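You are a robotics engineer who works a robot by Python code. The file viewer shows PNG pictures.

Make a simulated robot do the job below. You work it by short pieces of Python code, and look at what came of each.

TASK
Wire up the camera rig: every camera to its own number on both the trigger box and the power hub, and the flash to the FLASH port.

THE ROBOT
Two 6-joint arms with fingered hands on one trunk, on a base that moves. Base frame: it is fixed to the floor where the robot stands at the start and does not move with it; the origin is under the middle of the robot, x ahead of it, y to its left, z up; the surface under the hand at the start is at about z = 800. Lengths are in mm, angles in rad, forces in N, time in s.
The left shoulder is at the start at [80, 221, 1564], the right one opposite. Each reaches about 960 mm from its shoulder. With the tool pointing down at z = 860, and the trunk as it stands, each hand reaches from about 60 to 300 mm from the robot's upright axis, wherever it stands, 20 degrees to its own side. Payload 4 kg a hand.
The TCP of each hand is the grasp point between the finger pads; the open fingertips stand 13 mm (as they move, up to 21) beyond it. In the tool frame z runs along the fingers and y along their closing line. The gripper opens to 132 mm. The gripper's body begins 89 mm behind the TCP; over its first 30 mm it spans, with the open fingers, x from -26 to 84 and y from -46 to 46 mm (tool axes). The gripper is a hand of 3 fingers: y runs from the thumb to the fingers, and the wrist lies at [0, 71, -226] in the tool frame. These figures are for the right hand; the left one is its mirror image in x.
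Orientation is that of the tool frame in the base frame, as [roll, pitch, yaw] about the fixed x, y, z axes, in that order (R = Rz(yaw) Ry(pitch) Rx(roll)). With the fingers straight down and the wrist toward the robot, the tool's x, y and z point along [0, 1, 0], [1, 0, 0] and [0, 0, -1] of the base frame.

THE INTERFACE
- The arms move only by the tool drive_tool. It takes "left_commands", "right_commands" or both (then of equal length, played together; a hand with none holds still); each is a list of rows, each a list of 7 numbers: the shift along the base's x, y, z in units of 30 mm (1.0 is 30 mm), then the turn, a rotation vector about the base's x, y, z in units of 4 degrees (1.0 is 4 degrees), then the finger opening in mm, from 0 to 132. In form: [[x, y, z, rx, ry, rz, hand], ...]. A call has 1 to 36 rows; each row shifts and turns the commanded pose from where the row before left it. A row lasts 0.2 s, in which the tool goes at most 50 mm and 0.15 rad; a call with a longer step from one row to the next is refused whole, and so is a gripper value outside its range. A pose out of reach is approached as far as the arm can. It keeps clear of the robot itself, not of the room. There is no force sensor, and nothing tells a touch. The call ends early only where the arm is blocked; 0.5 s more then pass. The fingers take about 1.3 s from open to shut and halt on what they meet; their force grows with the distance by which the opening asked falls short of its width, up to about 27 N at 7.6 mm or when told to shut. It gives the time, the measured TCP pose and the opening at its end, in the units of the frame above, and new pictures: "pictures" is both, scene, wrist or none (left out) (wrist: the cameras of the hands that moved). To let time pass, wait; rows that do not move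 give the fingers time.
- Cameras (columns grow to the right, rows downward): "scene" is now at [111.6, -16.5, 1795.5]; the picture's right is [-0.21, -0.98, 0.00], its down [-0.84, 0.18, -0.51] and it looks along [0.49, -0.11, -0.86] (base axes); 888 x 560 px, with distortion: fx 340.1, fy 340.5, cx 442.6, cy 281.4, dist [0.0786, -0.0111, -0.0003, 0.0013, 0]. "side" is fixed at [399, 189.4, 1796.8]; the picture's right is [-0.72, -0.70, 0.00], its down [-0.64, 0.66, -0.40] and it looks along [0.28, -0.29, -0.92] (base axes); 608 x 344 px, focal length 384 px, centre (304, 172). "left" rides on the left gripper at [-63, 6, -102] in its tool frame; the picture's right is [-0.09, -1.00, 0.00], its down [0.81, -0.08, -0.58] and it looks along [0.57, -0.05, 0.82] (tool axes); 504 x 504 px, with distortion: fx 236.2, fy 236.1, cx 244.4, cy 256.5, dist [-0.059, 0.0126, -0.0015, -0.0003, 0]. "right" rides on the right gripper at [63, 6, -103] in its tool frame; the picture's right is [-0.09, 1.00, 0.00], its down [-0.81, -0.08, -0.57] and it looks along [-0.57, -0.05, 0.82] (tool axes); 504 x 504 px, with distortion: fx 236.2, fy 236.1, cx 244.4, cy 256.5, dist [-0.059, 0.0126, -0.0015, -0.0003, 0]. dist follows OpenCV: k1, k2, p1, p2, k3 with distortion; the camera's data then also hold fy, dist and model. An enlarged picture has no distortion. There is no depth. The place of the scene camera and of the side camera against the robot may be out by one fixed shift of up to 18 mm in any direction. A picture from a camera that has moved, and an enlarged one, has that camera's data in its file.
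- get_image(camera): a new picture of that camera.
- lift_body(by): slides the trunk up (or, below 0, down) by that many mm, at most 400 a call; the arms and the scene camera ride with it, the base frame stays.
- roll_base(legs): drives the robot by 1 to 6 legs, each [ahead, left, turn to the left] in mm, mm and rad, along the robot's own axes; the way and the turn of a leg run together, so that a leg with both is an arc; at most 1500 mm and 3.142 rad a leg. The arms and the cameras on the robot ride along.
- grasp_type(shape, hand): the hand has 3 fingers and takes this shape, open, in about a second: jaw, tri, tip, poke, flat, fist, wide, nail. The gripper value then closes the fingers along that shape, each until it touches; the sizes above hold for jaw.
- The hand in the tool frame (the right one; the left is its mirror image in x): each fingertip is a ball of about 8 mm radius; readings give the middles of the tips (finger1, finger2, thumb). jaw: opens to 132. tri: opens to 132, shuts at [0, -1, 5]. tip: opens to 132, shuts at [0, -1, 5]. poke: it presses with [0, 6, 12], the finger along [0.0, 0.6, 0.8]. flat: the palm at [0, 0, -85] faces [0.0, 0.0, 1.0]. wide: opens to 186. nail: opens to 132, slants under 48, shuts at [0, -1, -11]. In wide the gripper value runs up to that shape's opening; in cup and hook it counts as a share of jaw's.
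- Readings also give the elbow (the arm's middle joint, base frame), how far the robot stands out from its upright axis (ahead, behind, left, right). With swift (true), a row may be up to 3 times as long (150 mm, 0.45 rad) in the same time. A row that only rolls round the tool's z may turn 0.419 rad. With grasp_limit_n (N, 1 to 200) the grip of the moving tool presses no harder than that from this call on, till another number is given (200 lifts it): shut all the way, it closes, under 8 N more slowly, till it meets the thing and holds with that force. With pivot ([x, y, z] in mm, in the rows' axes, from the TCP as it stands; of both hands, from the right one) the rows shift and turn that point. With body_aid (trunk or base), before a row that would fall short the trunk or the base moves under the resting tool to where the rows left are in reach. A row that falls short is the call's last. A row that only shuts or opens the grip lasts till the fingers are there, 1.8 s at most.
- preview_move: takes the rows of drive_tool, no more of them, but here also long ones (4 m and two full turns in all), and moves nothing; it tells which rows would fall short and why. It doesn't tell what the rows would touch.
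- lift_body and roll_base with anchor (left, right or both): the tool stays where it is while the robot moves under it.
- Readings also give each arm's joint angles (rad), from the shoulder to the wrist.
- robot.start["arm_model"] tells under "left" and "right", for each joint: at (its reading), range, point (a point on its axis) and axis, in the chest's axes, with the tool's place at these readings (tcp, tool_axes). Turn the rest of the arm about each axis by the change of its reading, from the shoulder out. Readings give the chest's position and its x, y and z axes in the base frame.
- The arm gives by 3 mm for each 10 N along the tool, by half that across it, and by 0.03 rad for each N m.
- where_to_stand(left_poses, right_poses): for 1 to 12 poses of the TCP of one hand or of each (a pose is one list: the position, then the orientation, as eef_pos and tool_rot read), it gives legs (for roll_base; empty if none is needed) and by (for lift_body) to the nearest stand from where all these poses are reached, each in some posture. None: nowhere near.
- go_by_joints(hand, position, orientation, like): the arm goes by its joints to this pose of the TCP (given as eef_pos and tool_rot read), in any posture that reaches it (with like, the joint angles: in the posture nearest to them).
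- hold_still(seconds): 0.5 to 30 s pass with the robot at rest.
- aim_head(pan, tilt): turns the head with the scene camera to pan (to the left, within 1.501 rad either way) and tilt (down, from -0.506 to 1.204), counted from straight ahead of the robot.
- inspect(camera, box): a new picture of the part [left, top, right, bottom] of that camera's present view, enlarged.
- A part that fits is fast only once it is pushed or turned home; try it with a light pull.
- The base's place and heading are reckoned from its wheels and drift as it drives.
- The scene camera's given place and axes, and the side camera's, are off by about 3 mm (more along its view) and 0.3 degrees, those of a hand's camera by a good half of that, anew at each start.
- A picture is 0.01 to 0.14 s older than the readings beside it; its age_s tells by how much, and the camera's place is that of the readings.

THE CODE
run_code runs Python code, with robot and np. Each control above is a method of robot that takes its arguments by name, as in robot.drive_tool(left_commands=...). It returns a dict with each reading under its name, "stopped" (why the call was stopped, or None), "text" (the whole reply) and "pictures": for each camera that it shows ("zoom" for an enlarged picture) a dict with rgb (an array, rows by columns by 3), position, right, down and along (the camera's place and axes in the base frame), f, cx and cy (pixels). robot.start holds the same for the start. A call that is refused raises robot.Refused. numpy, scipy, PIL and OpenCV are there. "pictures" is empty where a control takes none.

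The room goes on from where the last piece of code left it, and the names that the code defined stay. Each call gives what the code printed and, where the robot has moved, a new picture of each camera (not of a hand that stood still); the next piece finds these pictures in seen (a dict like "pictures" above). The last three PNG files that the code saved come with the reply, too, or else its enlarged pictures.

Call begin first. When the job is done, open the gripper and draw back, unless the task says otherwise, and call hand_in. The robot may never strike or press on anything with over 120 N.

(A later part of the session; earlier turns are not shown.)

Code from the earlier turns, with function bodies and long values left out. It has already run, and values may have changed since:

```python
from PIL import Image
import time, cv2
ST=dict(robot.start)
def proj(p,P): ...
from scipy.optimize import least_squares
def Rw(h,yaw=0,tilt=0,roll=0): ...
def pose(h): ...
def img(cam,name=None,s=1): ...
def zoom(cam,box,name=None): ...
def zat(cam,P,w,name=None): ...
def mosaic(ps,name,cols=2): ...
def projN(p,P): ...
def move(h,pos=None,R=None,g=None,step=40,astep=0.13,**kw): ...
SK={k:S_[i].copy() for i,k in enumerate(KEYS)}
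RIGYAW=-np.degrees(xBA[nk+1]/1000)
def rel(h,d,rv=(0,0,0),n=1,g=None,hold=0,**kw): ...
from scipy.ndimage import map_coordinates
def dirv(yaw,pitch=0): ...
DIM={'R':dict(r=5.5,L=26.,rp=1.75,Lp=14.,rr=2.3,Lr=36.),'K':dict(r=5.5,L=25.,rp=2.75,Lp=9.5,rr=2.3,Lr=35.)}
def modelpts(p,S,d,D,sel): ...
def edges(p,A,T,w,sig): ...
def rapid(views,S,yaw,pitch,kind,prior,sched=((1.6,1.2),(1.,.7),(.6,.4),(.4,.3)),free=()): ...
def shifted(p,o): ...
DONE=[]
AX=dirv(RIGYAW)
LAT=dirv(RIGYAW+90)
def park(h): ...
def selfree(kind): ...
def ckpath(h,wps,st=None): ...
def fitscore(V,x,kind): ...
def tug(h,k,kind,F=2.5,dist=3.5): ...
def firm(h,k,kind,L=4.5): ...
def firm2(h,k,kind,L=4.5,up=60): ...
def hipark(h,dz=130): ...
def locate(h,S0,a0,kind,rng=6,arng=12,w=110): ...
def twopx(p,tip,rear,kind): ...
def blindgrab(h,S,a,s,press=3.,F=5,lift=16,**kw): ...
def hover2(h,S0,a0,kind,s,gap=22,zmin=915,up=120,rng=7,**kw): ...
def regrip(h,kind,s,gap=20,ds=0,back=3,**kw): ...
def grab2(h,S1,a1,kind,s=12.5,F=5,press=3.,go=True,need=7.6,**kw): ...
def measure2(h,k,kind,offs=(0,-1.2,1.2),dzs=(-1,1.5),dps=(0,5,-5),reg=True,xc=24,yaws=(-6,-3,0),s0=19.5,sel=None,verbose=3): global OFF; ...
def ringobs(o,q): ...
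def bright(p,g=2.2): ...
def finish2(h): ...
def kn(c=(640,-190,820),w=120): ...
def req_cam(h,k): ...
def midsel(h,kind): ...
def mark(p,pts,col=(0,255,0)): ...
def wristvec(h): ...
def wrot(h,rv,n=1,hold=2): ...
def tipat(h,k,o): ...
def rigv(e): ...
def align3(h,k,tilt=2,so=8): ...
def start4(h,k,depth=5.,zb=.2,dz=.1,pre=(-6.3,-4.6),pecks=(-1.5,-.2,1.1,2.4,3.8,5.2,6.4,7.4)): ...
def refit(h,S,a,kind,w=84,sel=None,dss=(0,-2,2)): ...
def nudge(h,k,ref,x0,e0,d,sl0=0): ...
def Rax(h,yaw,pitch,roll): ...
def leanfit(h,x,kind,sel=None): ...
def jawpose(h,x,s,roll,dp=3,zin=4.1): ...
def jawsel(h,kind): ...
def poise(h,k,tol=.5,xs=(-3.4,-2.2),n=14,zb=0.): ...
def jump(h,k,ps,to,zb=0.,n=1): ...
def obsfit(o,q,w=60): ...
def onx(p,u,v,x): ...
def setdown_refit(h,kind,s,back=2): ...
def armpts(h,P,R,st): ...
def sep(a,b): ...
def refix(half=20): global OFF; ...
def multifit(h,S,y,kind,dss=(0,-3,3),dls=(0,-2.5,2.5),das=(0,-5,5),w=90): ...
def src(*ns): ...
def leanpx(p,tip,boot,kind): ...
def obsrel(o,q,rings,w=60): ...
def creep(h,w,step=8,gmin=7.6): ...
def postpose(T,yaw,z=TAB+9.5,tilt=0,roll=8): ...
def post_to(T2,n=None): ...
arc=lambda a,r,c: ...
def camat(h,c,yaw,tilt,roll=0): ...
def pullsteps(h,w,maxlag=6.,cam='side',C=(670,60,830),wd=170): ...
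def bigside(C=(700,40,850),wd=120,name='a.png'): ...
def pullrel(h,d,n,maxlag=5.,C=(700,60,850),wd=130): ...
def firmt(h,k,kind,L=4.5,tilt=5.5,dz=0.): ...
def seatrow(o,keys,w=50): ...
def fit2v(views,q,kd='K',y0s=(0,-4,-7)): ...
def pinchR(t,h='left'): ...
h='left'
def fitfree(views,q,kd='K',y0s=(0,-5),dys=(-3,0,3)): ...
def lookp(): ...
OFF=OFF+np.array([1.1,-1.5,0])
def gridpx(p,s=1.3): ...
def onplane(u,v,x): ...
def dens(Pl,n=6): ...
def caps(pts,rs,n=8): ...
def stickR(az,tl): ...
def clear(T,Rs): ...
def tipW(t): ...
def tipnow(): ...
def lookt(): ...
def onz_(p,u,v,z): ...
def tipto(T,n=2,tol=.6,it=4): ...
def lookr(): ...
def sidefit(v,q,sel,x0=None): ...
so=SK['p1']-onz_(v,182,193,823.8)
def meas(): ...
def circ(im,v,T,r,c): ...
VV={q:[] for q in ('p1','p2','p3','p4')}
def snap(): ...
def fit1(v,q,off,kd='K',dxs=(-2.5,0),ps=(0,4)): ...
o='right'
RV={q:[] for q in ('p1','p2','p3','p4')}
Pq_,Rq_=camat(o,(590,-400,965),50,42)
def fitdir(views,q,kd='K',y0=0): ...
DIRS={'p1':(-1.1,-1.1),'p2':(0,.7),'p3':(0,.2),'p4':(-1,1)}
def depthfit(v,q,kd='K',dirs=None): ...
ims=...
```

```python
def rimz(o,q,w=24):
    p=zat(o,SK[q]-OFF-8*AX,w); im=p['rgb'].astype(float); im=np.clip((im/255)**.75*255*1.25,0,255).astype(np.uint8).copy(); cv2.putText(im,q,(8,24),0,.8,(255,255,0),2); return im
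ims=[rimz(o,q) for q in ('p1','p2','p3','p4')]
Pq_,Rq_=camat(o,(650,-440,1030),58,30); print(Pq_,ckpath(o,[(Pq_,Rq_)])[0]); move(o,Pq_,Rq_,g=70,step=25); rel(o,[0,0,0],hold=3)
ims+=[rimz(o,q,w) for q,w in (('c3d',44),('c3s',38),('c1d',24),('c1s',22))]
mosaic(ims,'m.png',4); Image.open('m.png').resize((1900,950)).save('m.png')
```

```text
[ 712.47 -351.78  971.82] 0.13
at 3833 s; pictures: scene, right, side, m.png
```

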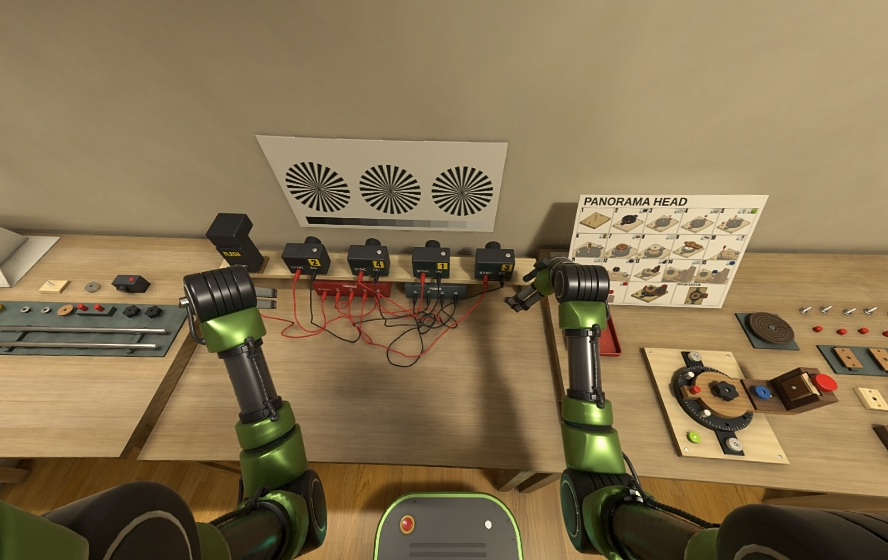

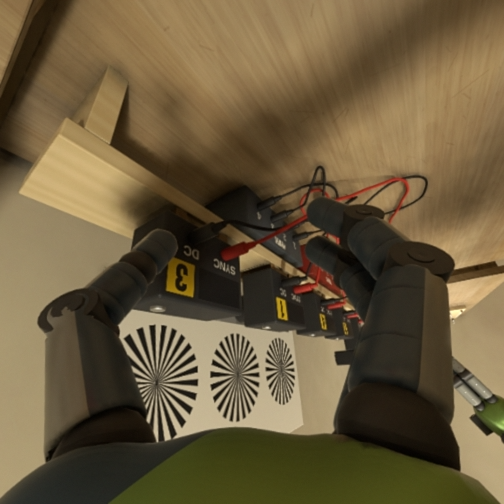

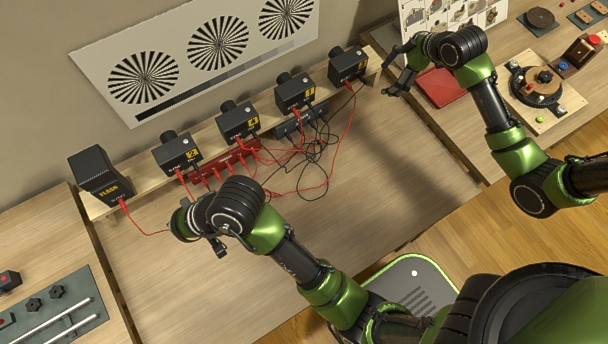

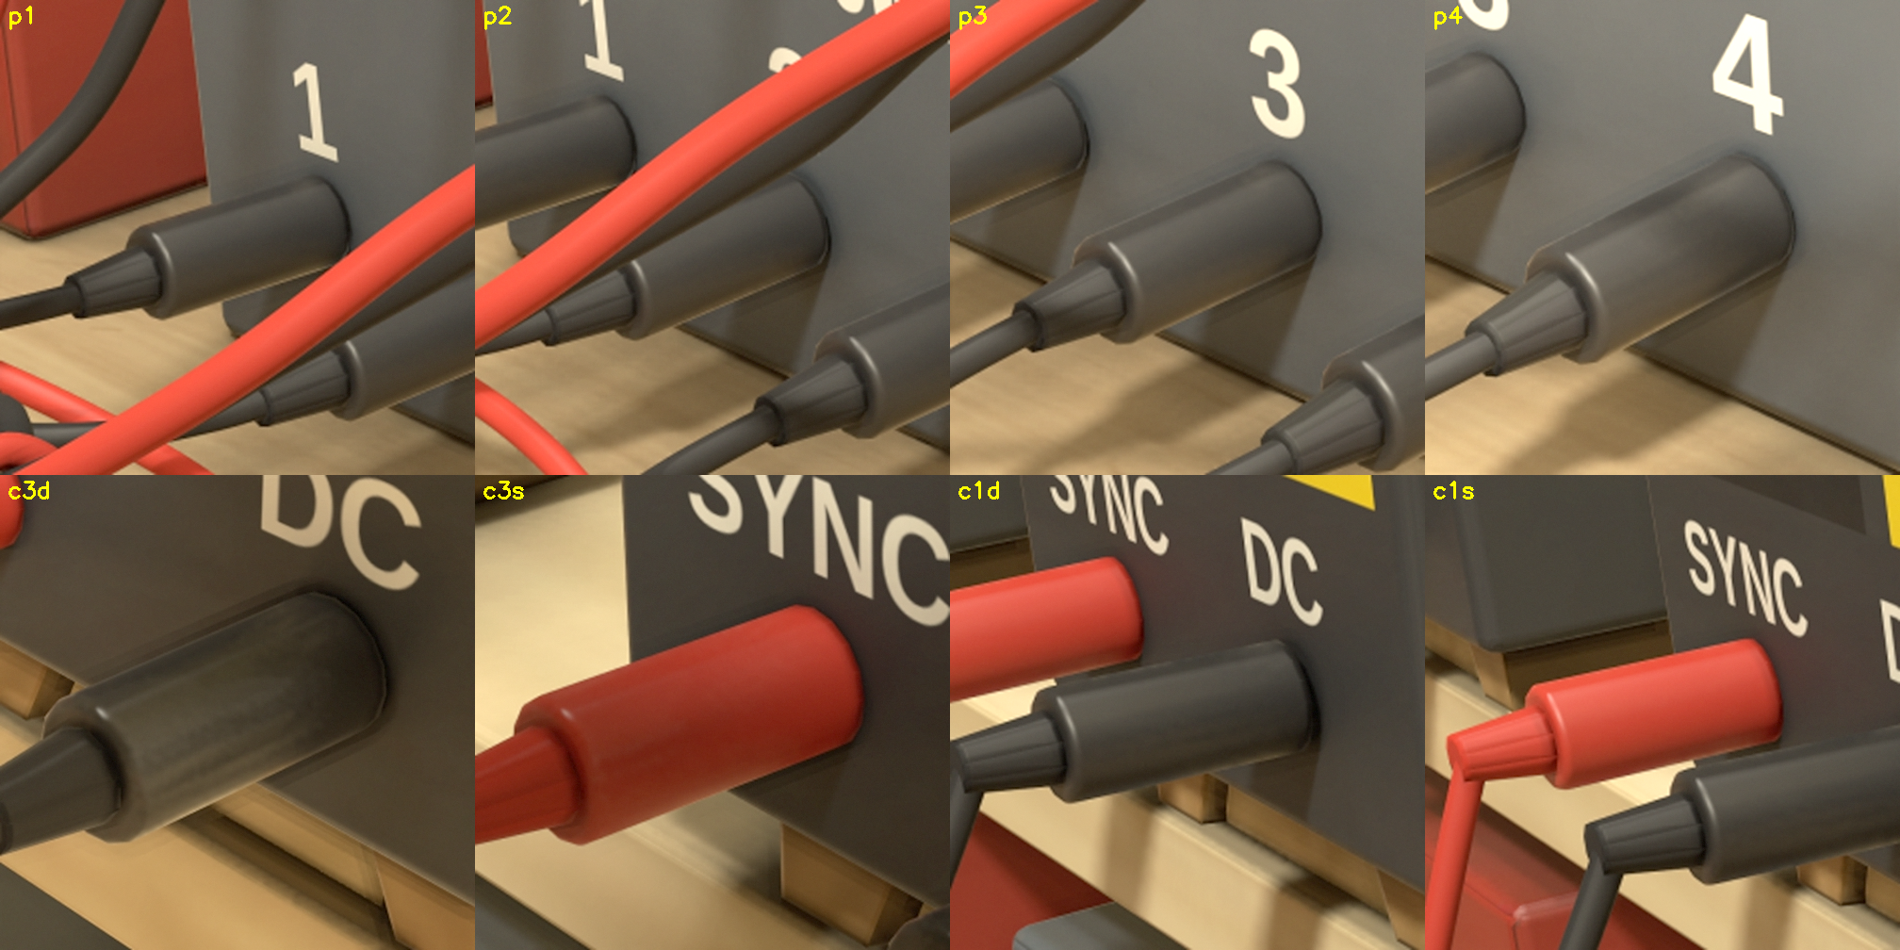

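```python
move(o,pose(o)[0]+[-70,-50,70],Rw(o,40,32),g=20); park(o)
move(h,[520,330,1080],Rw(h,0,30))
KD_=lambda q:'K' if q[0]=='p' or q[-1]=='d' else 'R'
def rectx(v,c,dx,ys,zs):
    Y,Z=np.meshgrid(ys,zs); Pp=c+dx*AX+Y[...,None]*LAT+Z[...,None]*np.array([0,0,1.]); uv=projN(v,Pp.reshape(-1,3))
    g=v['rgb'].astype(np.float32)[...,1]; return map_coordinates(g,[uv[:,1],uv[:,0]],order=1,mode='nearest').reshape(Y.shape)
sc0=zat('scene',SK['p1']-10*AX,30); 
from scipy.optimize import minimize as _min
print(sorted(SK), DONE)
A_=zat('scene',SK['p1']-12*AX,36); B_=shifted(zat('side',SK['p1']-so-12*AX,30),so)
ys=np.arange(25,-25,-.2); zs=np.arange(30,-10,-.2)
mosaic([A_,B_,np.dstack([rectx(A_,SK['p1'],0,ys,zs)]*3).astype(np.uint8),np.dstack([rectx(B_,SK['p1'],0,ys,zs)]*3).astype(np.uint8)],'m.png',2)
```

```text
['Fs', 'c1d', 'c1s', 'c2d', 'c2s', 'c3d', 'c3s', 'c4d', 'c4s', 'p1', 'p2', 'p3', 'p4', 't1', 't2', 't3', 't4', 'tF'] ['t1', 't2', 't3', 't4', 'p2', 'tF', 'p4', 'p3', 'p1', 'c3d', 'c1s', 'c4s', 'c4d', 'c1d', 'c2d', 'c3s', 'c2s', 'Fs']
at 3837 s; pictures: scene, right, left, side, m.png
```

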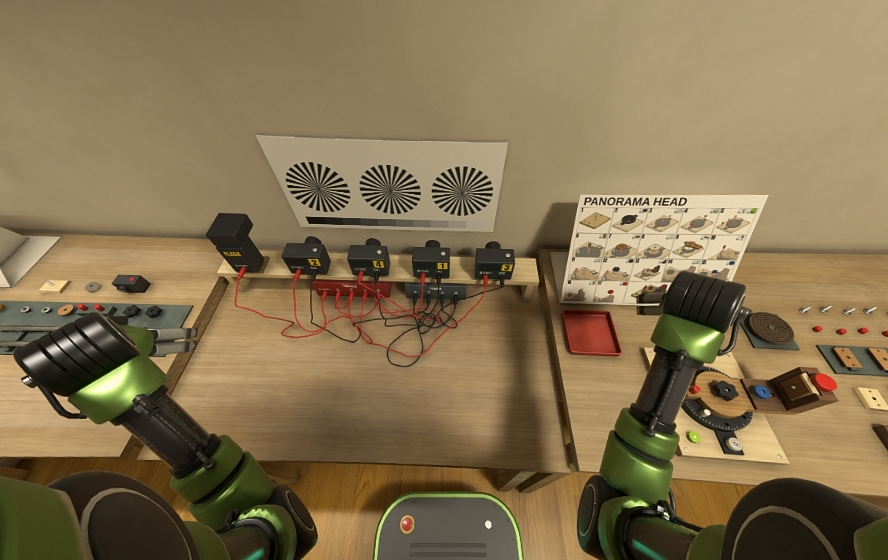

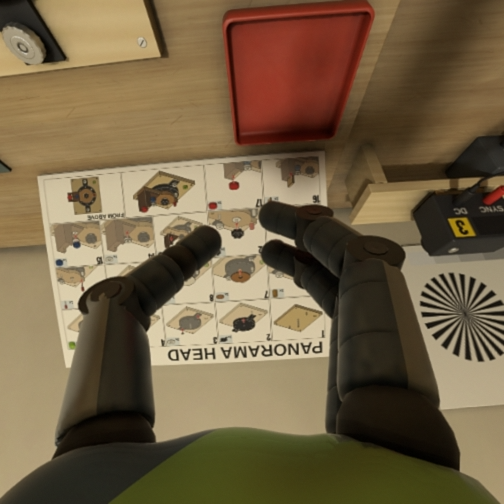

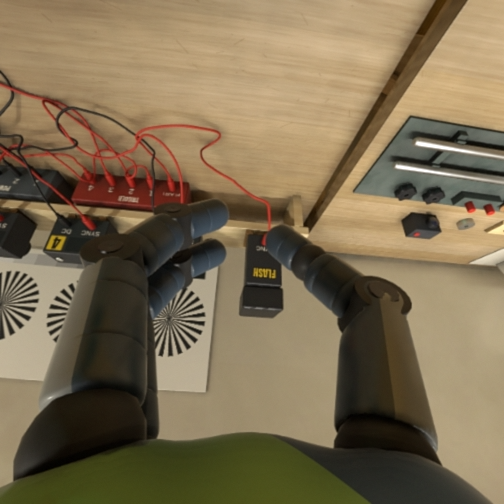

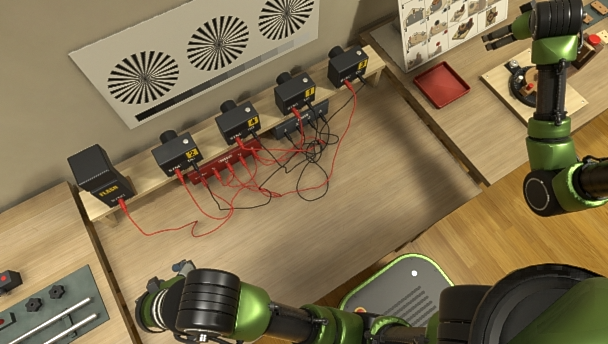

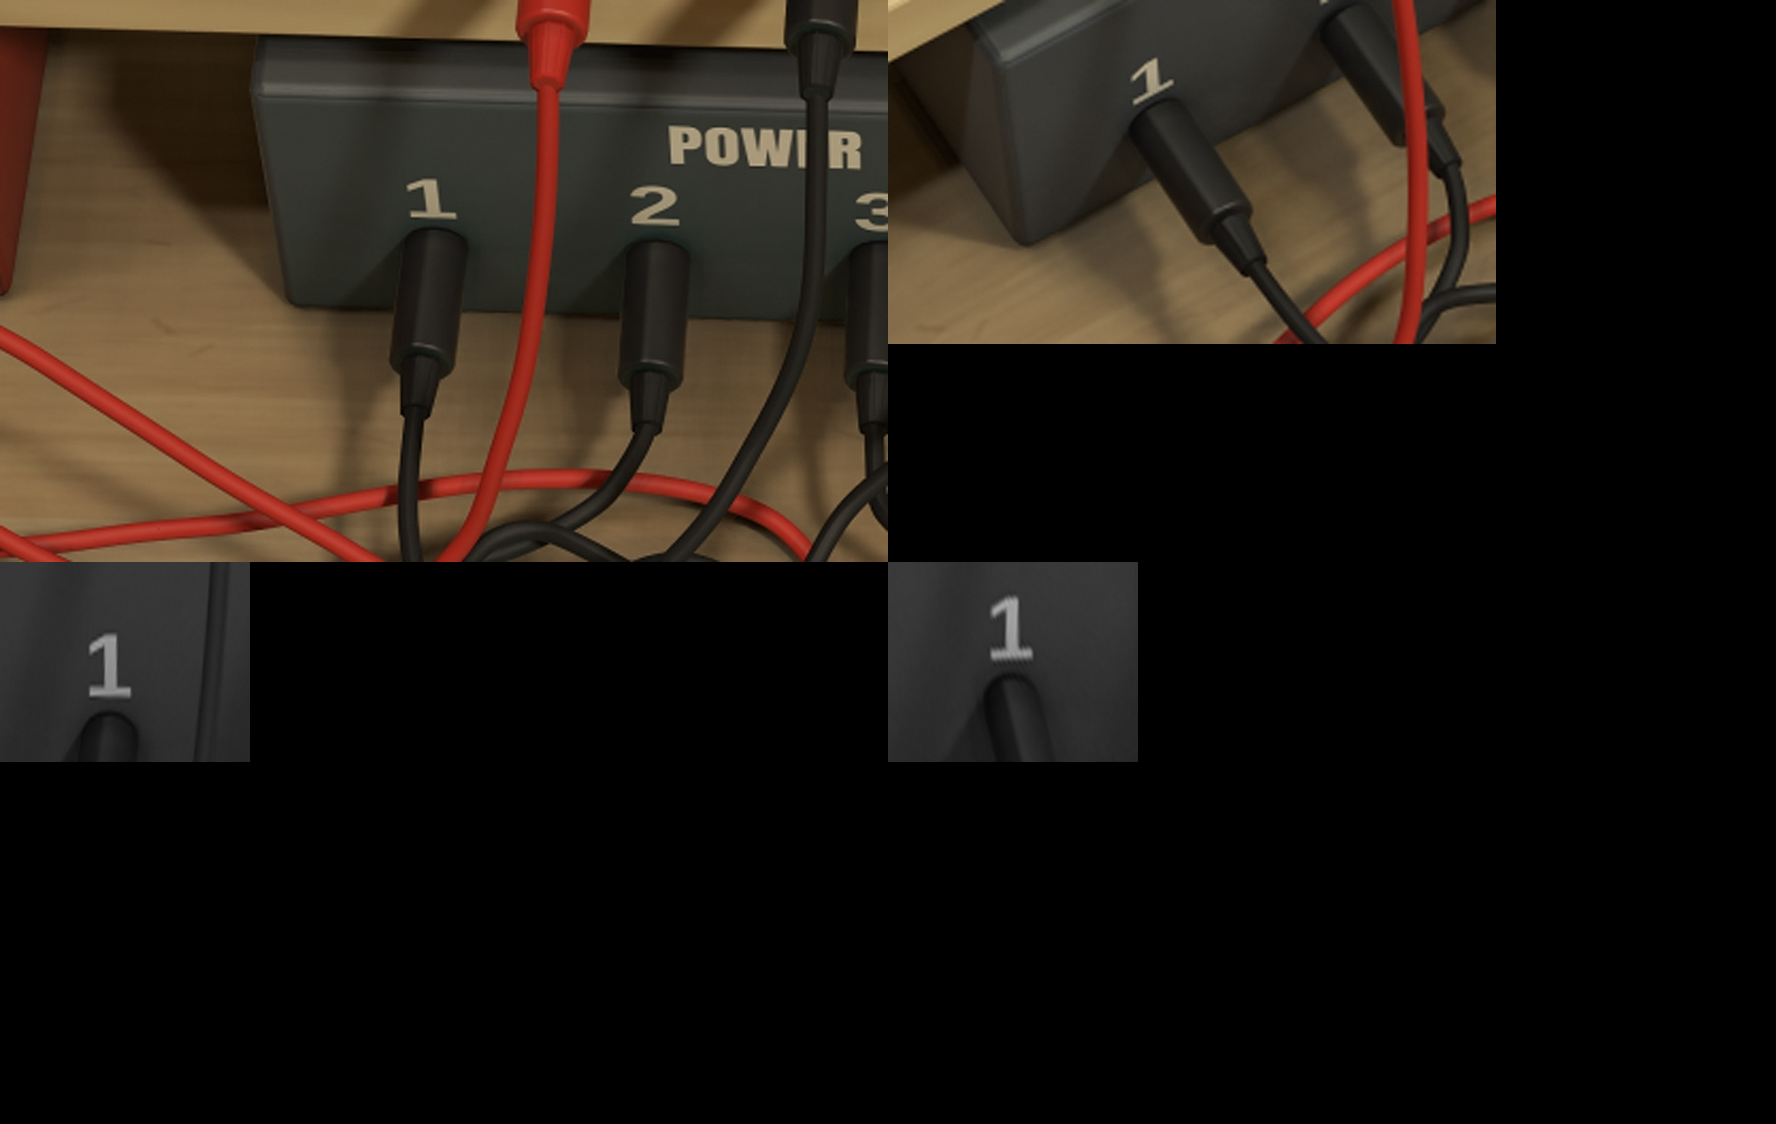

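```python
def anchor(v,q,ref=None):
    """shift the view along the face so that the label sits at a common place"""
    ys=np.arange(30,-30,-.2); zs=np.arange(42,-8,-.2); g=rectx(v,SK[q],0,ys,zs)
    if ref is None:
        t=g.copy(); m=(t>t.min()+.62*(np.percentile(t,99.7)-t.min())).astype(np.uint8); wy=6 if q[0] in'pt' and q!='tF' else (8 if q[-1]=='d' else 15)
        k_=np.ones((int((13 if q[0] in 'pt' and q!='tF' else 8)/.2),int(2*wy/.2)),np.float32); r=cv2.filter2D(m.astype(np.float32),-1,k_)
        Y,Z=np.meshgrid(ys,zs); r*=np.exp(-((Y/14)**2+((Z-11)/14)**2)/2); i,j=np.unravel_index(r.argmax(),r.shape)
        hz=k_.shape[0]//2+6; hy=k_.shape[1]//2+8; T=g[max(i-hz,0):i+hz,max(j-hy,0):j+hy]; off=-ys[j]*LAT+np.array([0,0,14-zs[i]])
        return shifted(v,off),(T,min(i,hz),min(j,hy))
    T,ci,cj=ref; r=cv2.matchTemplate(g.astype(np.float32),T.astype(np.float32),cv2.TM_CCOEFF_NORMED); i,j=np.unravel_index(r.argmax(),r.shape)
    sp=lambda a,b,c:.5*(a-c)/(a-2*b+c)
    di=sp(r[i-1,j],r[i,j],r[i+1,j]) if 0<i<r.shape[0]-1 else 0; dj=sp(r[i,j-1],r[i,j],r[i,j+1]) if 0<j<r.shape[1]-1 else 0
    y=ys[0]-.2*(j+dj+cj); z=zs[0]-.2*(i+di+ci); return shifted(v,-y*LAT+np.array([0,0,14-z])),r.max()
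def absgap(views,q):
    kd=KD_(q); a,ref=anchor(views[0],q); V=[a]; cc=[]
    for v in views[1:]: b,c=anchor(v,q,ref); V.append(b); cc.append(c)
    sel=[('body',1,-3,-22),('body',-1,-3,-22),('rel',1),('rel',-1),('relend',[-45,-30,-15,0,15,30,45])]; best=None
    for dz in (-2,1,4):
      for dx in (0,-2):
        VS=[(v,selfree(kd)) for v in V]; x,qq,im=rapid(VS,SK[q]+dx*AX+[0,0,dz],RIGYAW,0,kd,[4,3,4,3,3],sched=((2.2,1.6),(1.3,1.)))
        VS=[(v,sel) for v in V]; x,qq,im=rapid(VS,x[:3],x[3],x[4],kd,[3,3,3,3,3],sched=((.9,.7),(.6,.45),(.45,.35))); sc=fitscore(VS,x,kd).mean()+fitscore([(v,[sel[-1]]) for v in V],x,kd).mean()*.5
        if best is None or sc>best[0]: best=(sc,x,im)
    sc,x,im=best; e=x[:3]-SK[q]; print('%-4s gap %.2f y %.1f z %.1f yaw %.1f pitch %.1f sc %.2f'%(q,-e@AX,e@LAT,e[2],x[3]-RIGYAW,x[4],sc),np.round(cc,2)); return im
ORD=['p1','p2','p3','p4','c1d','c2d','c3d','c4d','tF','t1','t2','t3','t4','Fs','c1s','c2s','c3s','c4s']
FV={q:[zat('scene',SK[q]-8*AX+[0,0,-3],36),shifted(zat('side',SK[q]-so-10*AX,36),so)] for q in ORD}
def cropat(im,v,Pp,w=110):
    u=proj(v,Pp).astype(int); out=np.zeros((2*w,2*w,3),np.uint8); pad=np.pad(im,((w,w),(w,w),(0,0))); u=np.clip(u,0,[im.shape[1],im.shape[0]]); return pad[u[1]:u[1]+2*w,u[0]:u[0]+2*w]
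ims=[]
for q in ORD:
    im=absgap(FV[q],q); ims+=[cropat(im[i],FV[q][i],SK[q]-(14 if i else 20)*AX,150) for i in (0,1)]
mosaic(ims,'m.png',6)
```

```text
p1   gap 1.20 y 1.9 z -0.9 yaw -1.0 pitch -2.6 sc 1.33 [0.98]
p2   gap 3.19 y 1.7 z -1.2 yaw 0.2 pitch -2.8 sc 1.29 [0.97]
p3   gap 0.82 y 1.5 z -0.9 yaw 0.2 pitch -0.2 sc 1.34 [0.98]
p4   gap 3.68 y 1.1 z -2.2 yaw -1.2 pitch -4.0 sc 1.17 [0.98]
c1d  gap -0.79 y -0.3 z -9.5 yaw -0.3 pitch -4.0 sc 0.81 [0.79]
c2d  gap 1.76 y -0.4 z 1.5 yaw 1.5 pitch -1.4 sc 1.35 [0.95]
c3d  gap 2.95 y 1.9 z 0.6 yaw -0.1 pitch 3.2 sc 0.65 [0.52]
c4d  gap 0.42 y 1.2 z -2.6 yaw 1.0 pitch -4.5 sc 0.95 [0.98]
tF   gap 1.35 y 0.9 z 0.5 yaw 1.4 pitch -3.9 sc 1.31 [0.8]
t1   gap 1.33 y 2.1 z -0.7 yaw 0.9 pitch -3.2 sc 1.48 [0.99]
t2   gap 1.55 y 1.9 z -1.3 yaw 1.1 pitch -4.2 sc 1.34 [0.98]
t3   gap 1.35 y 1.8 z -1.2 yaw 0.5 pitch -2.9 sc 1.45 [0.98]
t4   gap 1.13 y 1.1 z -1.9 yaw 0.3 pitch -3.5 sc 1.38 [0.87]
Fs   gap 1.21 y 0.2 z 1.2 yaw 1.5 pitch -2.8 sc 1.16 [0.81]
c1s  gap 2.60 y -0.2 z 1.0 yaw 0.1 pitch -4.3 sc 1.26 [0.86]
c2s  gap 0.98 y -0.0 z 1.2 yaw 1.2 pitch -2.1 sc 1.47 [0.84]
c3s  gap 0.84 y -0.1 z 1.9 yaw -0.3 pitch -0.5 sc 1.38 [0.84]
c4s  gap 0.95 y -0.2 z 1.4 yaw 0.8 pitch -1.2 sc 1.39 [0.86]
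at 3837 s; pictures: m.png
```

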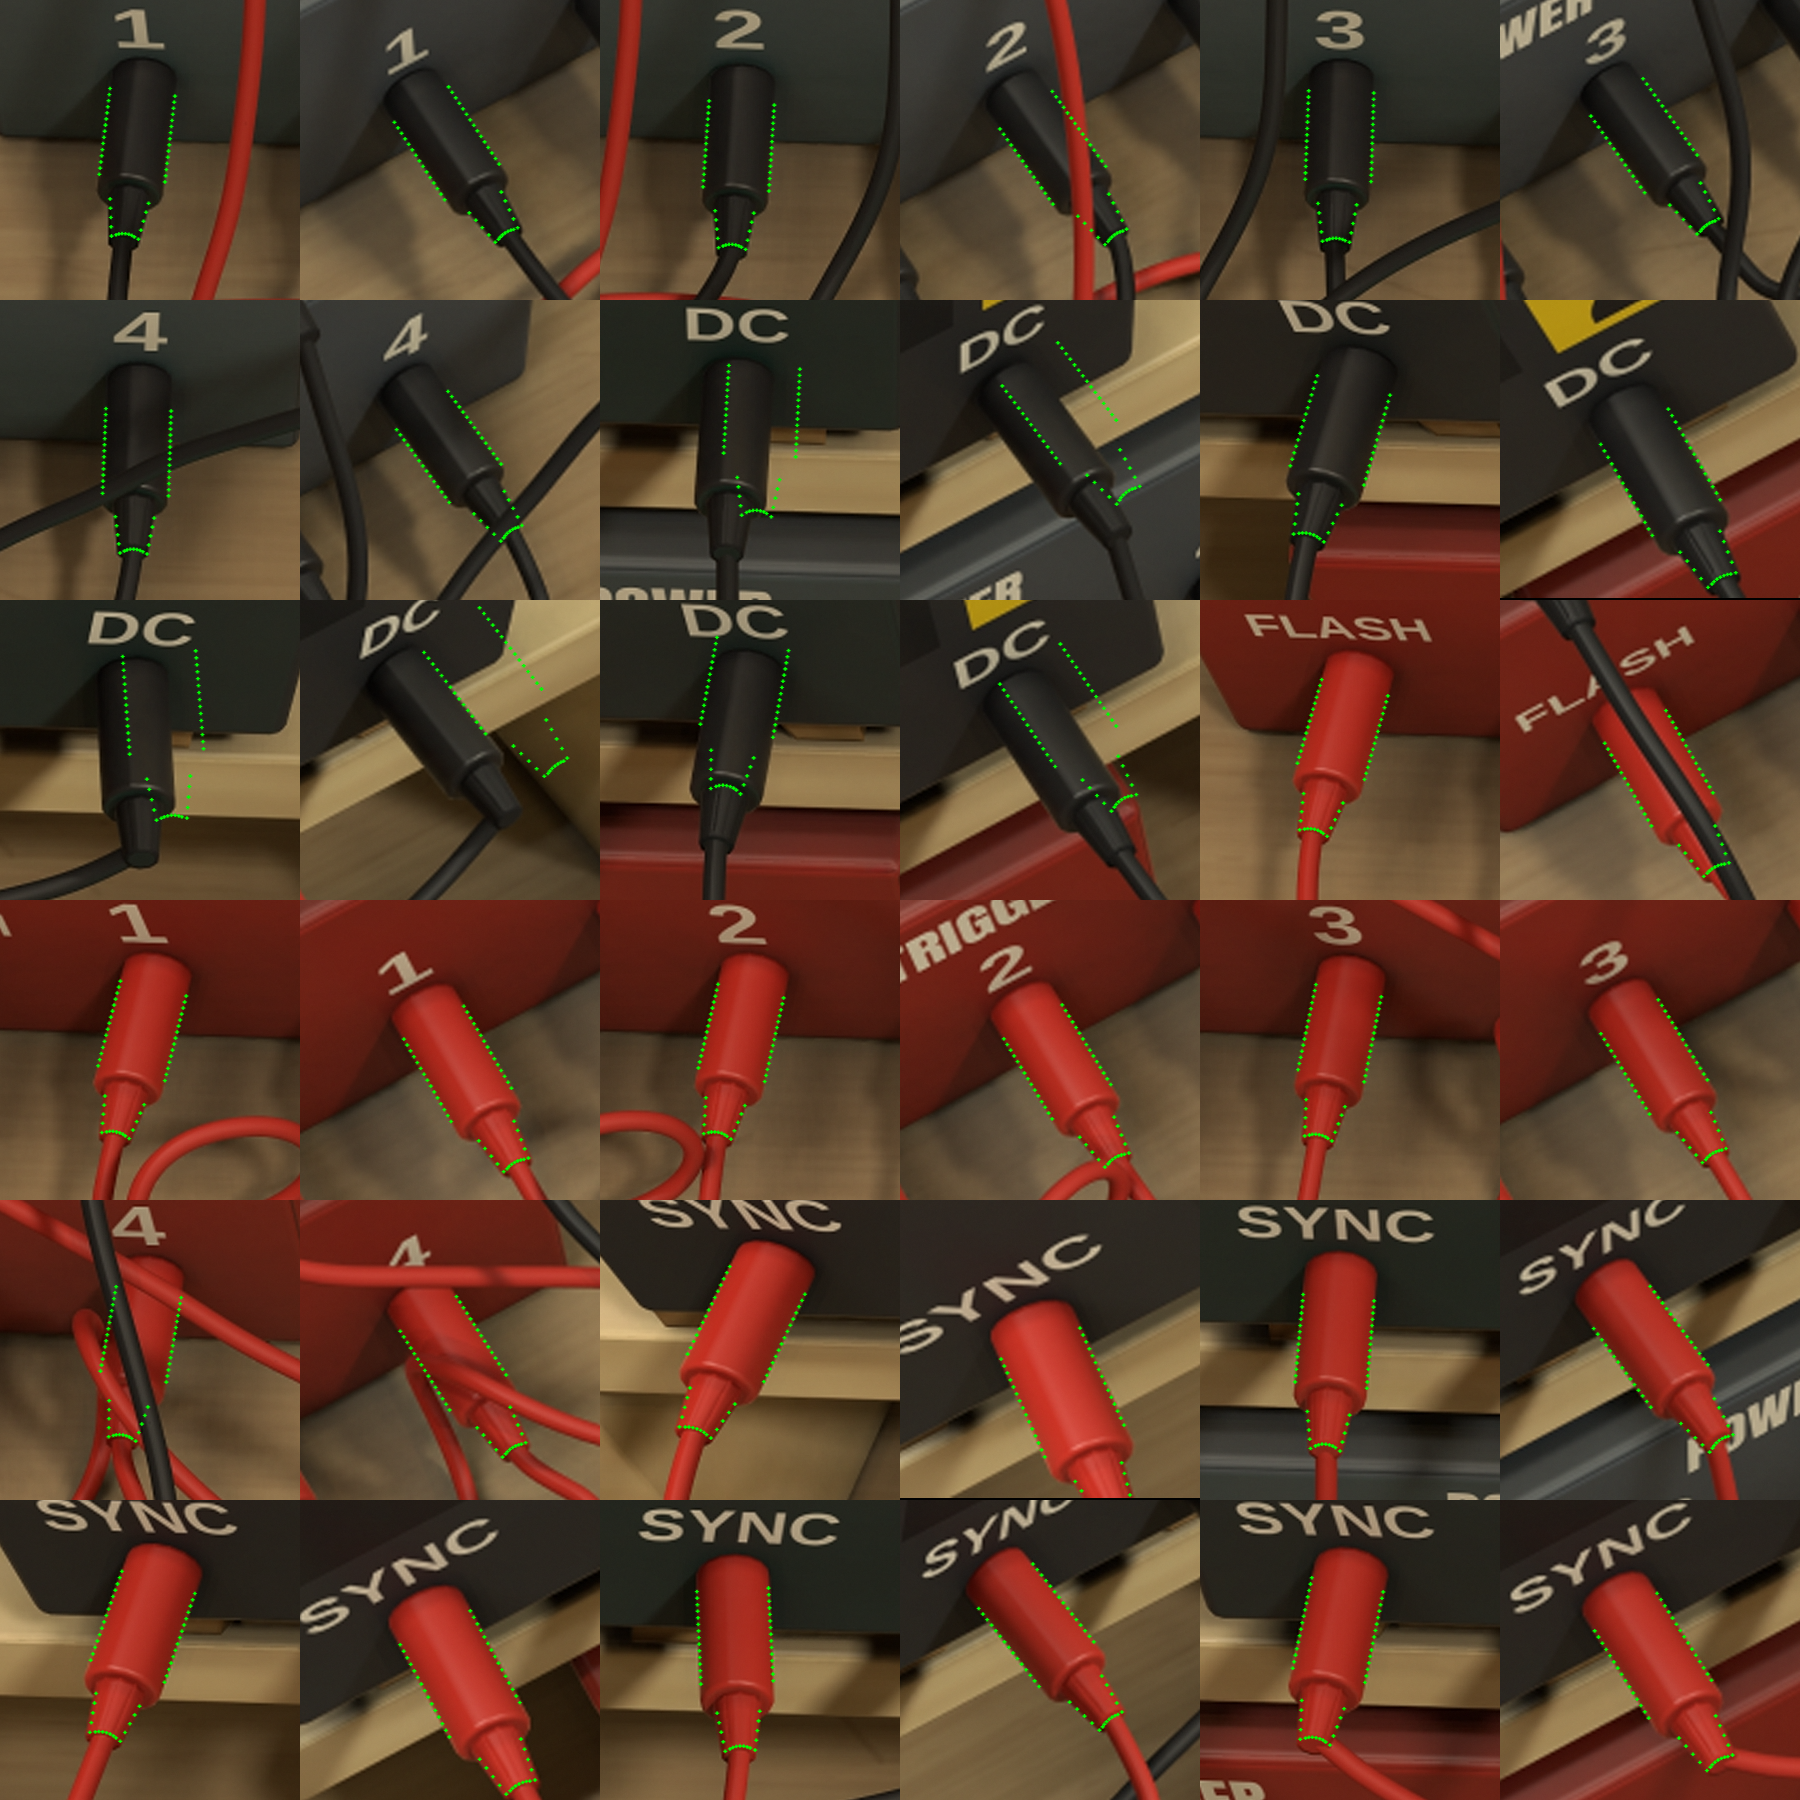

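```python
def rectx(v,c,dx,ys,zs):
    Y,Z=np.meshgrid(ys,zs); Pp=c+dx*AX+Y[...,None]*LAT+Z[...,None]*np.array([0,0,1.]); uv=projN(v,Pp.reshape(-1,3))
    g=v['rgb'].astype(np.float32)[...,2]; return map_coordinates(g,[uv[:,1],uv[:,0]],order=1,mode='nearest').reshape(Y.shape)
def absgap(views,q,pt=0.,ps=.15):
    kd=KD_(q); a,ref=anchor(views[0],q); V=[a]; cc=[]
    for v in views[1:]: b,c=anchor(v,q,ref); V.append(b); cc.append(c)
    sel=[('body',1,-3,-22),('body',-1,-3,-22),('rel',1),('rel',-1),('relend',[-45,-30,-15,0,15,30,45])]; best=None
    for dz in (-2,1,4):
      for dx in (0,-2):
        VS=[(v,selfree(kd)) for v in V]; x,qq,im=rapid(VS,SK[q]+dx*AX+[0,0,dz],RIGYAW,pt,kd,[4,3,4,3,ps],sched=((2.2,1.6),(1.3,1.)))
        VS=[(v,sel) for v in V]; x,qq,im=rapid(VS,x[:3],x[3],pt,kd,[3,3,3,3,ps],sched=((.9,.7),(.6,.45),(.45,.35))); sc=fitscore(VS,x,kd).mean()+fitscore([(v,[sel[-1]]) for v in V],x,kd).mean()*.5
        if best is None or sc>best[0]: best=(sc,x,im)
    sc,x,im=best; e=x[:3]-SK[q]; print('%-4s gap %.2f y %.1f z %.1f yaw %.1f pitch %.1f sc %.2f'%(q,-e@AX,e@LAT,e[2],x[3]-RIGYAW,x[4],sc),np.round(cc,2)); return im
ims=[]
for q in ORD:
    im=absgap(FV[q],q,DIRS.get(q,(0,0))[1],.05)
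    if KD_(q)=='K' or q=='c1s': ims+=[cropat(im[i],FV[q][i],SK[q]-(14 if i else 20)*AX,150) for i in (0,1)]
mosaic(ims,'m.png',6)
```

```text
p1   gap 0.90 y 1.9 z -0.3 yaw -0.9 pitch -1.1 sc 1.33 [0.98]
p2   gap 2.15 y 1.7 z -0.4 yaw 0.2 pitch 0.7 sc 1.28 [0.96]
p3   gap 0.73 y 1.5 z -0.8 yaw 0.2 pitch 0.2 sc 1.34 [0.97]
p4   gap 1.25 y 1.0 z -0.9 yaw -1.4 pitch 1.0 sc 1.04 [0.97]
c1d  gap 2.07 y -0.2 z 2.5 yaw 0.1 pitch -0.0 sc 1.07 [0.94]
c2d  gap 1.37 y -0.5 z 1.9 yaw 1.0 pitch -0.0 sc 1.33 [0.95]
c3d  gap 1.32 y -0.4 z 1.3 yaw -1.8 pitch 0.0 sc 1.00 [0.92]
c4d  gap 1.22 y -0.4 z 2.2 yaw 0.4 pitch -0.0 sc 1.22 [0.96]
tF   gap 0.45 y 0.7 z 1.3 yaw 0.6 pitch -0.0 sc 1.30 [0.8]
t1   gap 1.08 y 2.0 z 0.0 yaw 0.6 pitch -0.0 sc 1.42 [0.99]
t2   gap 0.96 y 1.8 z -0.3 yaw 0.8 pitch -0.0 sc 1.27 [0.98]
t3   gap 0.59 y 1.5 z -0.5 yaw 0.5 pitch -0.0 sc 1.41 [0.98]
t4   gap 0.15 y 1.2 z -1.1 yaw 0.7 pitch -0.0 sc 1.35 [0.87]
Fs   gap 0.31 y -0.1 z 1.8 yaw -0.1 pitch -0.0 sc 1.17 [0.8]
c1s  gap 0.69 y -0.1 z 1.8 yaw 0.3 pitch -0.0 sc 1.28 [0.85]
c2s  gap 0.42 y -0.2 z 1.8 yaw 0.5 pitch -0.0 sc 1.46 [0.84]
c3s  gap 0.71 y -0.0 z 2.1 yaw -0.1 pitch -0.0 sc 1.38 [0.83]
c4s  gap 0.66 y -0.2 z 1.8 yaw 0.7 pitch -0.0 sc 1.38 [0.85]
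at 3837 s; pictures: m.png
```

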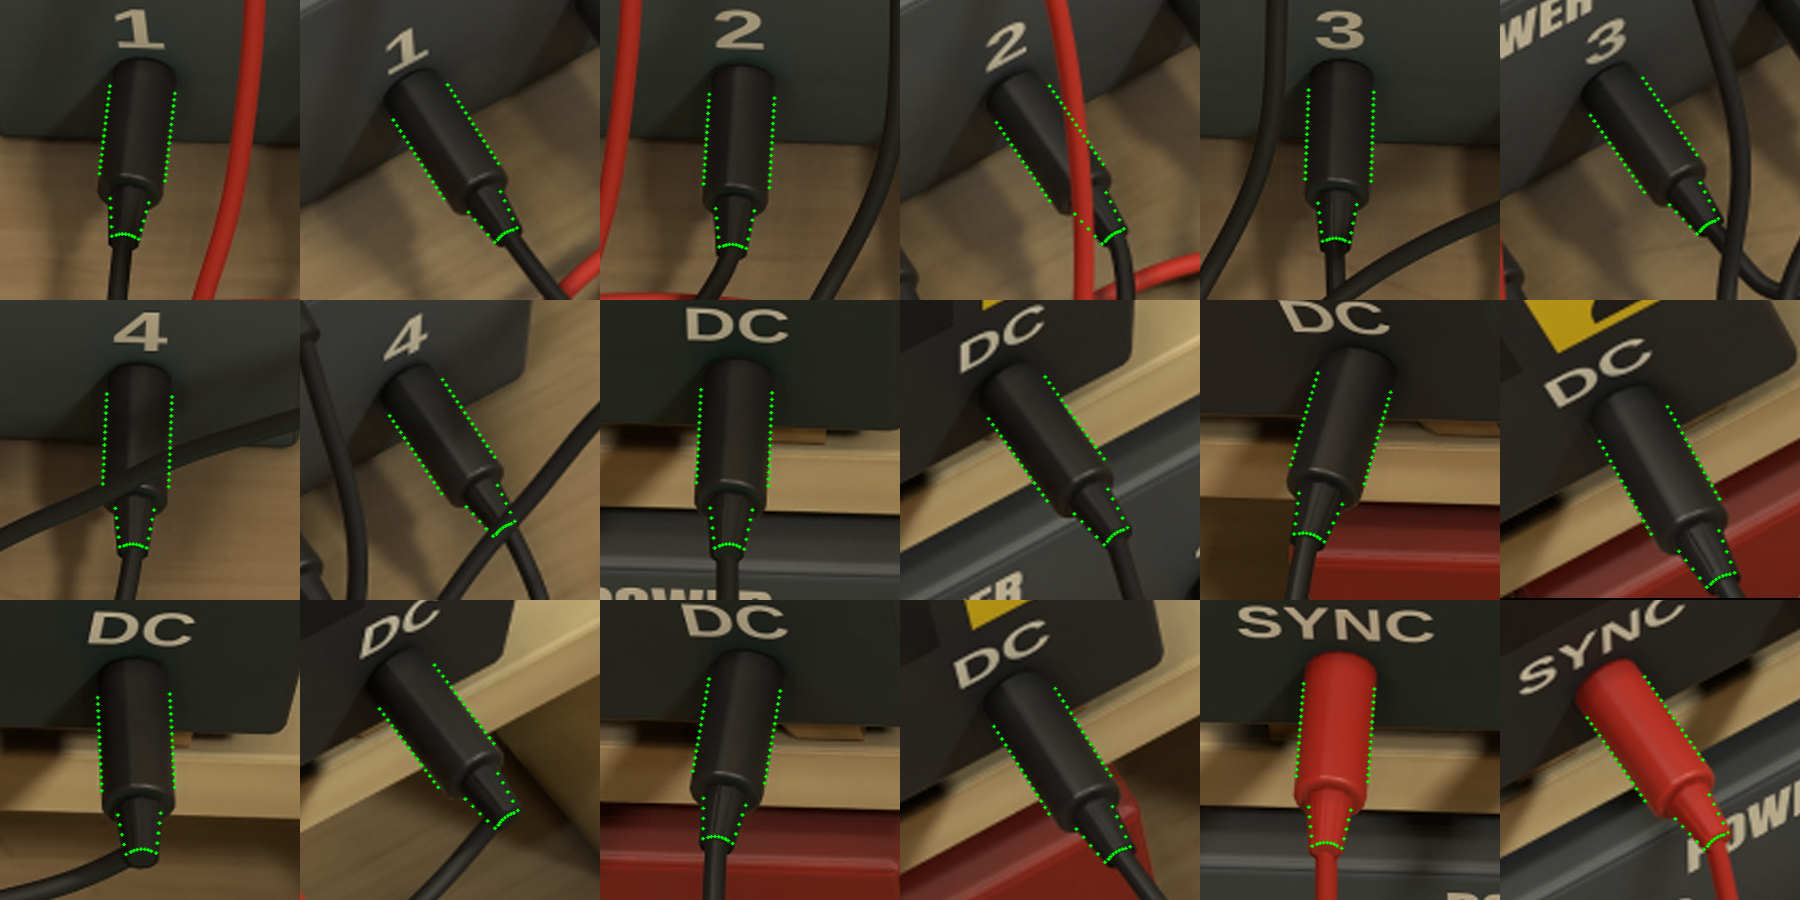

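```python
h='left'; k='c1d'
Rf=Rw(h,RIGYAW,15,0); FT=np.array([12,11,4.])
E0=SK[k]-OFF+np.array([-2.3,-.9,0])-35.6*AX; print(E0)
Pf=E0-(8.5+12)*AX-Rf@FT
wps=[([600,50,1060],Rw(h,-5,28)),(Pf+[-60,0,70],Rw(h,RIGYAW,22)),(Pf+[-20,0,25],Rf),(Pf,Rf)]
print(Pf,ckpath(h,wps))
move(h,*wps[0],g=0,grasp_limit_n=18); move(h,*wps[1]); move(h,*wps[2],step=20); rel(h,[0,0,0],hold=3)
v1=zat(h,E0+15*AX,90)
xx,qq,im=rapid([(shifted(v1,OFF),selfree('K'))],SK[k]+[-2.3,-.9,0],RIGYAW,-.5,'K',[3,3,.05,2,1],sched=((2.4,1.8),(1.4,1.),(.9,.6),(.5,.35))); print(xx[:3]-SK[k],xx[3:],qq,ST['left_fingertips'])
mosaic([img(h),im[0],zat('side',SK[k]-so-30*AX,60)],'m.png',3)
```

```text
[ 754.6  -149.28  926.94]
[ 721.63 -137.82  927.7 ] (-0.0, array([-0.47,  0.44,  0.  ,  1.39, -0.77, -1.87, -1.24]))
[-0.77 -1.67 -0.  ] [-2.1   5.77] 0.9090909090909091 [[-12.3, 1.8, 3.9], [11.4, 3.8, 2.7], [-1.0, -1.2, 1.7]]
at 3844 s; pictures: scene, left, side, m.png
```

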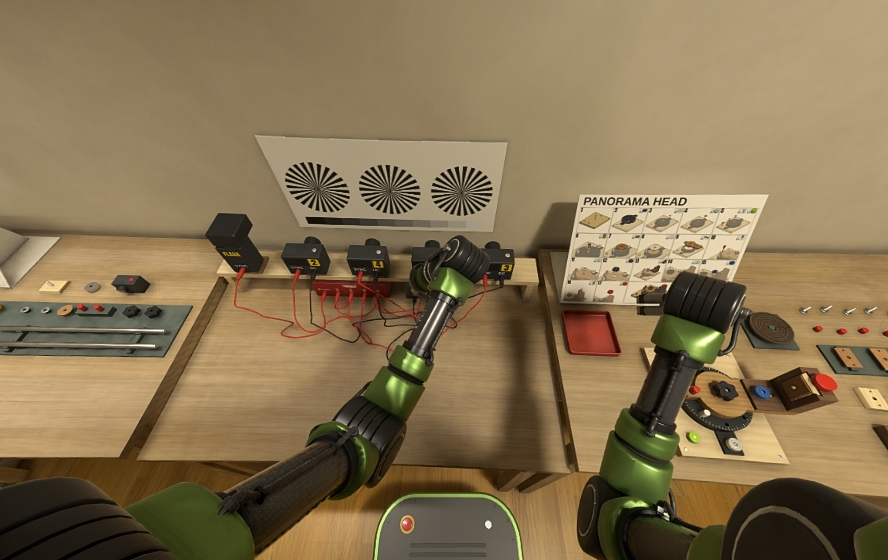

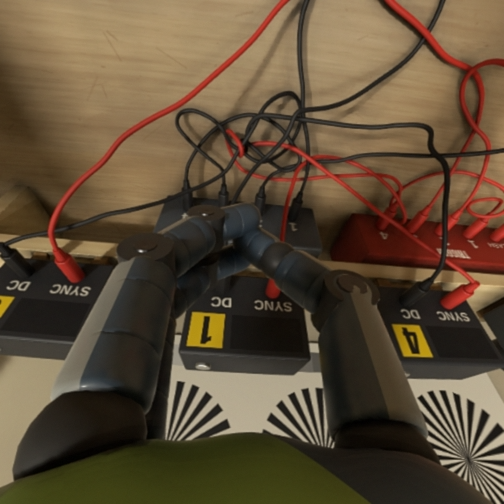

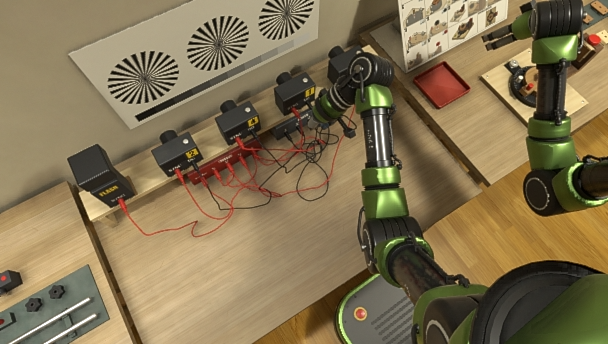

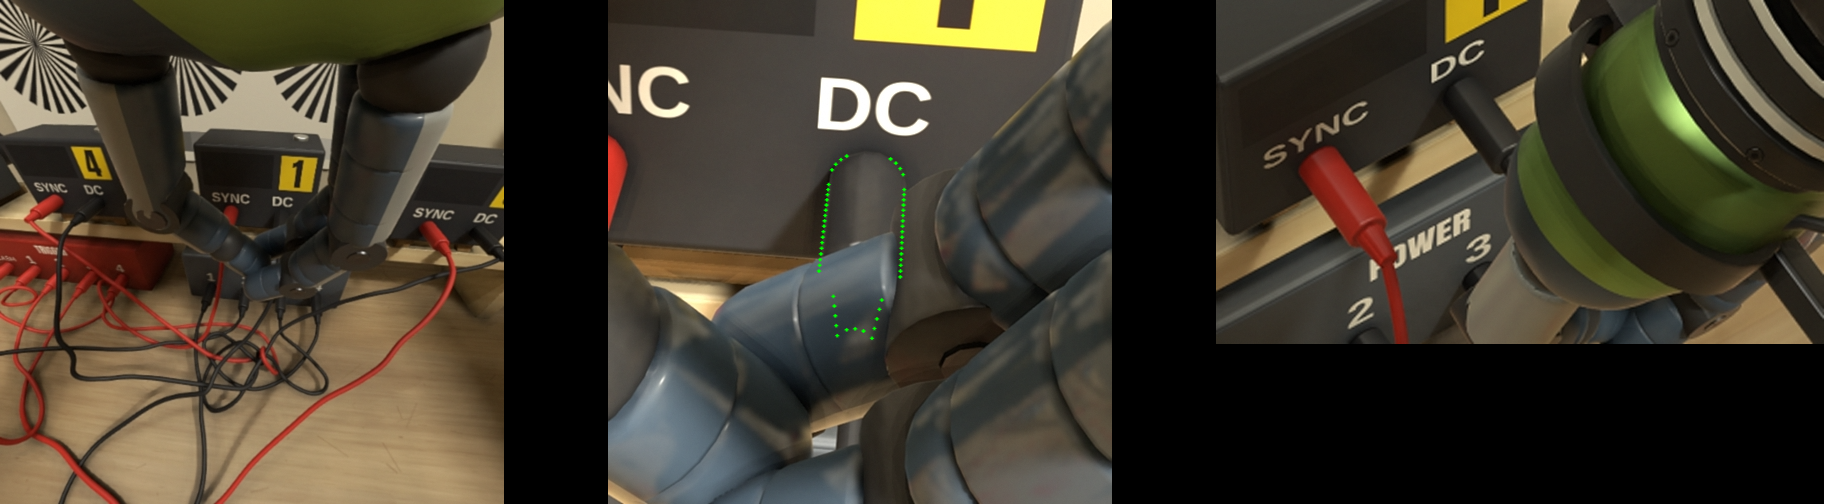

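```python
def fingnow(i=1,off=(0,2,-.8)):
    z=zoom(h,[200,200,300,300]); return z['tp']+z['tR']@(np.array(ST[h+'_fingertips'][i])+off)
E0=SK[k]-OFF+np.array([-2.3,-1.3,0])-35.6*AX
def fingto(T,n=3,it=3,tol=.7):
    for i in range(it):
        d=T-fingnow()
        if np.linalg.norm(d)<tol: break
        rel(h,d,n=n if i==0 else 1,hold=3)
    print('err',fingnow()-T)
fingto(E0-20*AX+[0,0,1],n=4,it=1); fingto(E0-11.5*AX+[0,0,.3])
def frontz(k,w=60): return zat(h,SK[k]-OFF-8*AX+[0,0,4],w)
Z0=frontz(k)
mosaic([img(h),Z0,zat(h,E0,90),zat('side',SK[k]-so-20*AX,50)],'m.png',2)
```

```text
err [-0.93 -1.05 -0.07]
err [-0.37  0.26 -0.34]
at 3849 s; pictures: scene, left, side, m.png
```

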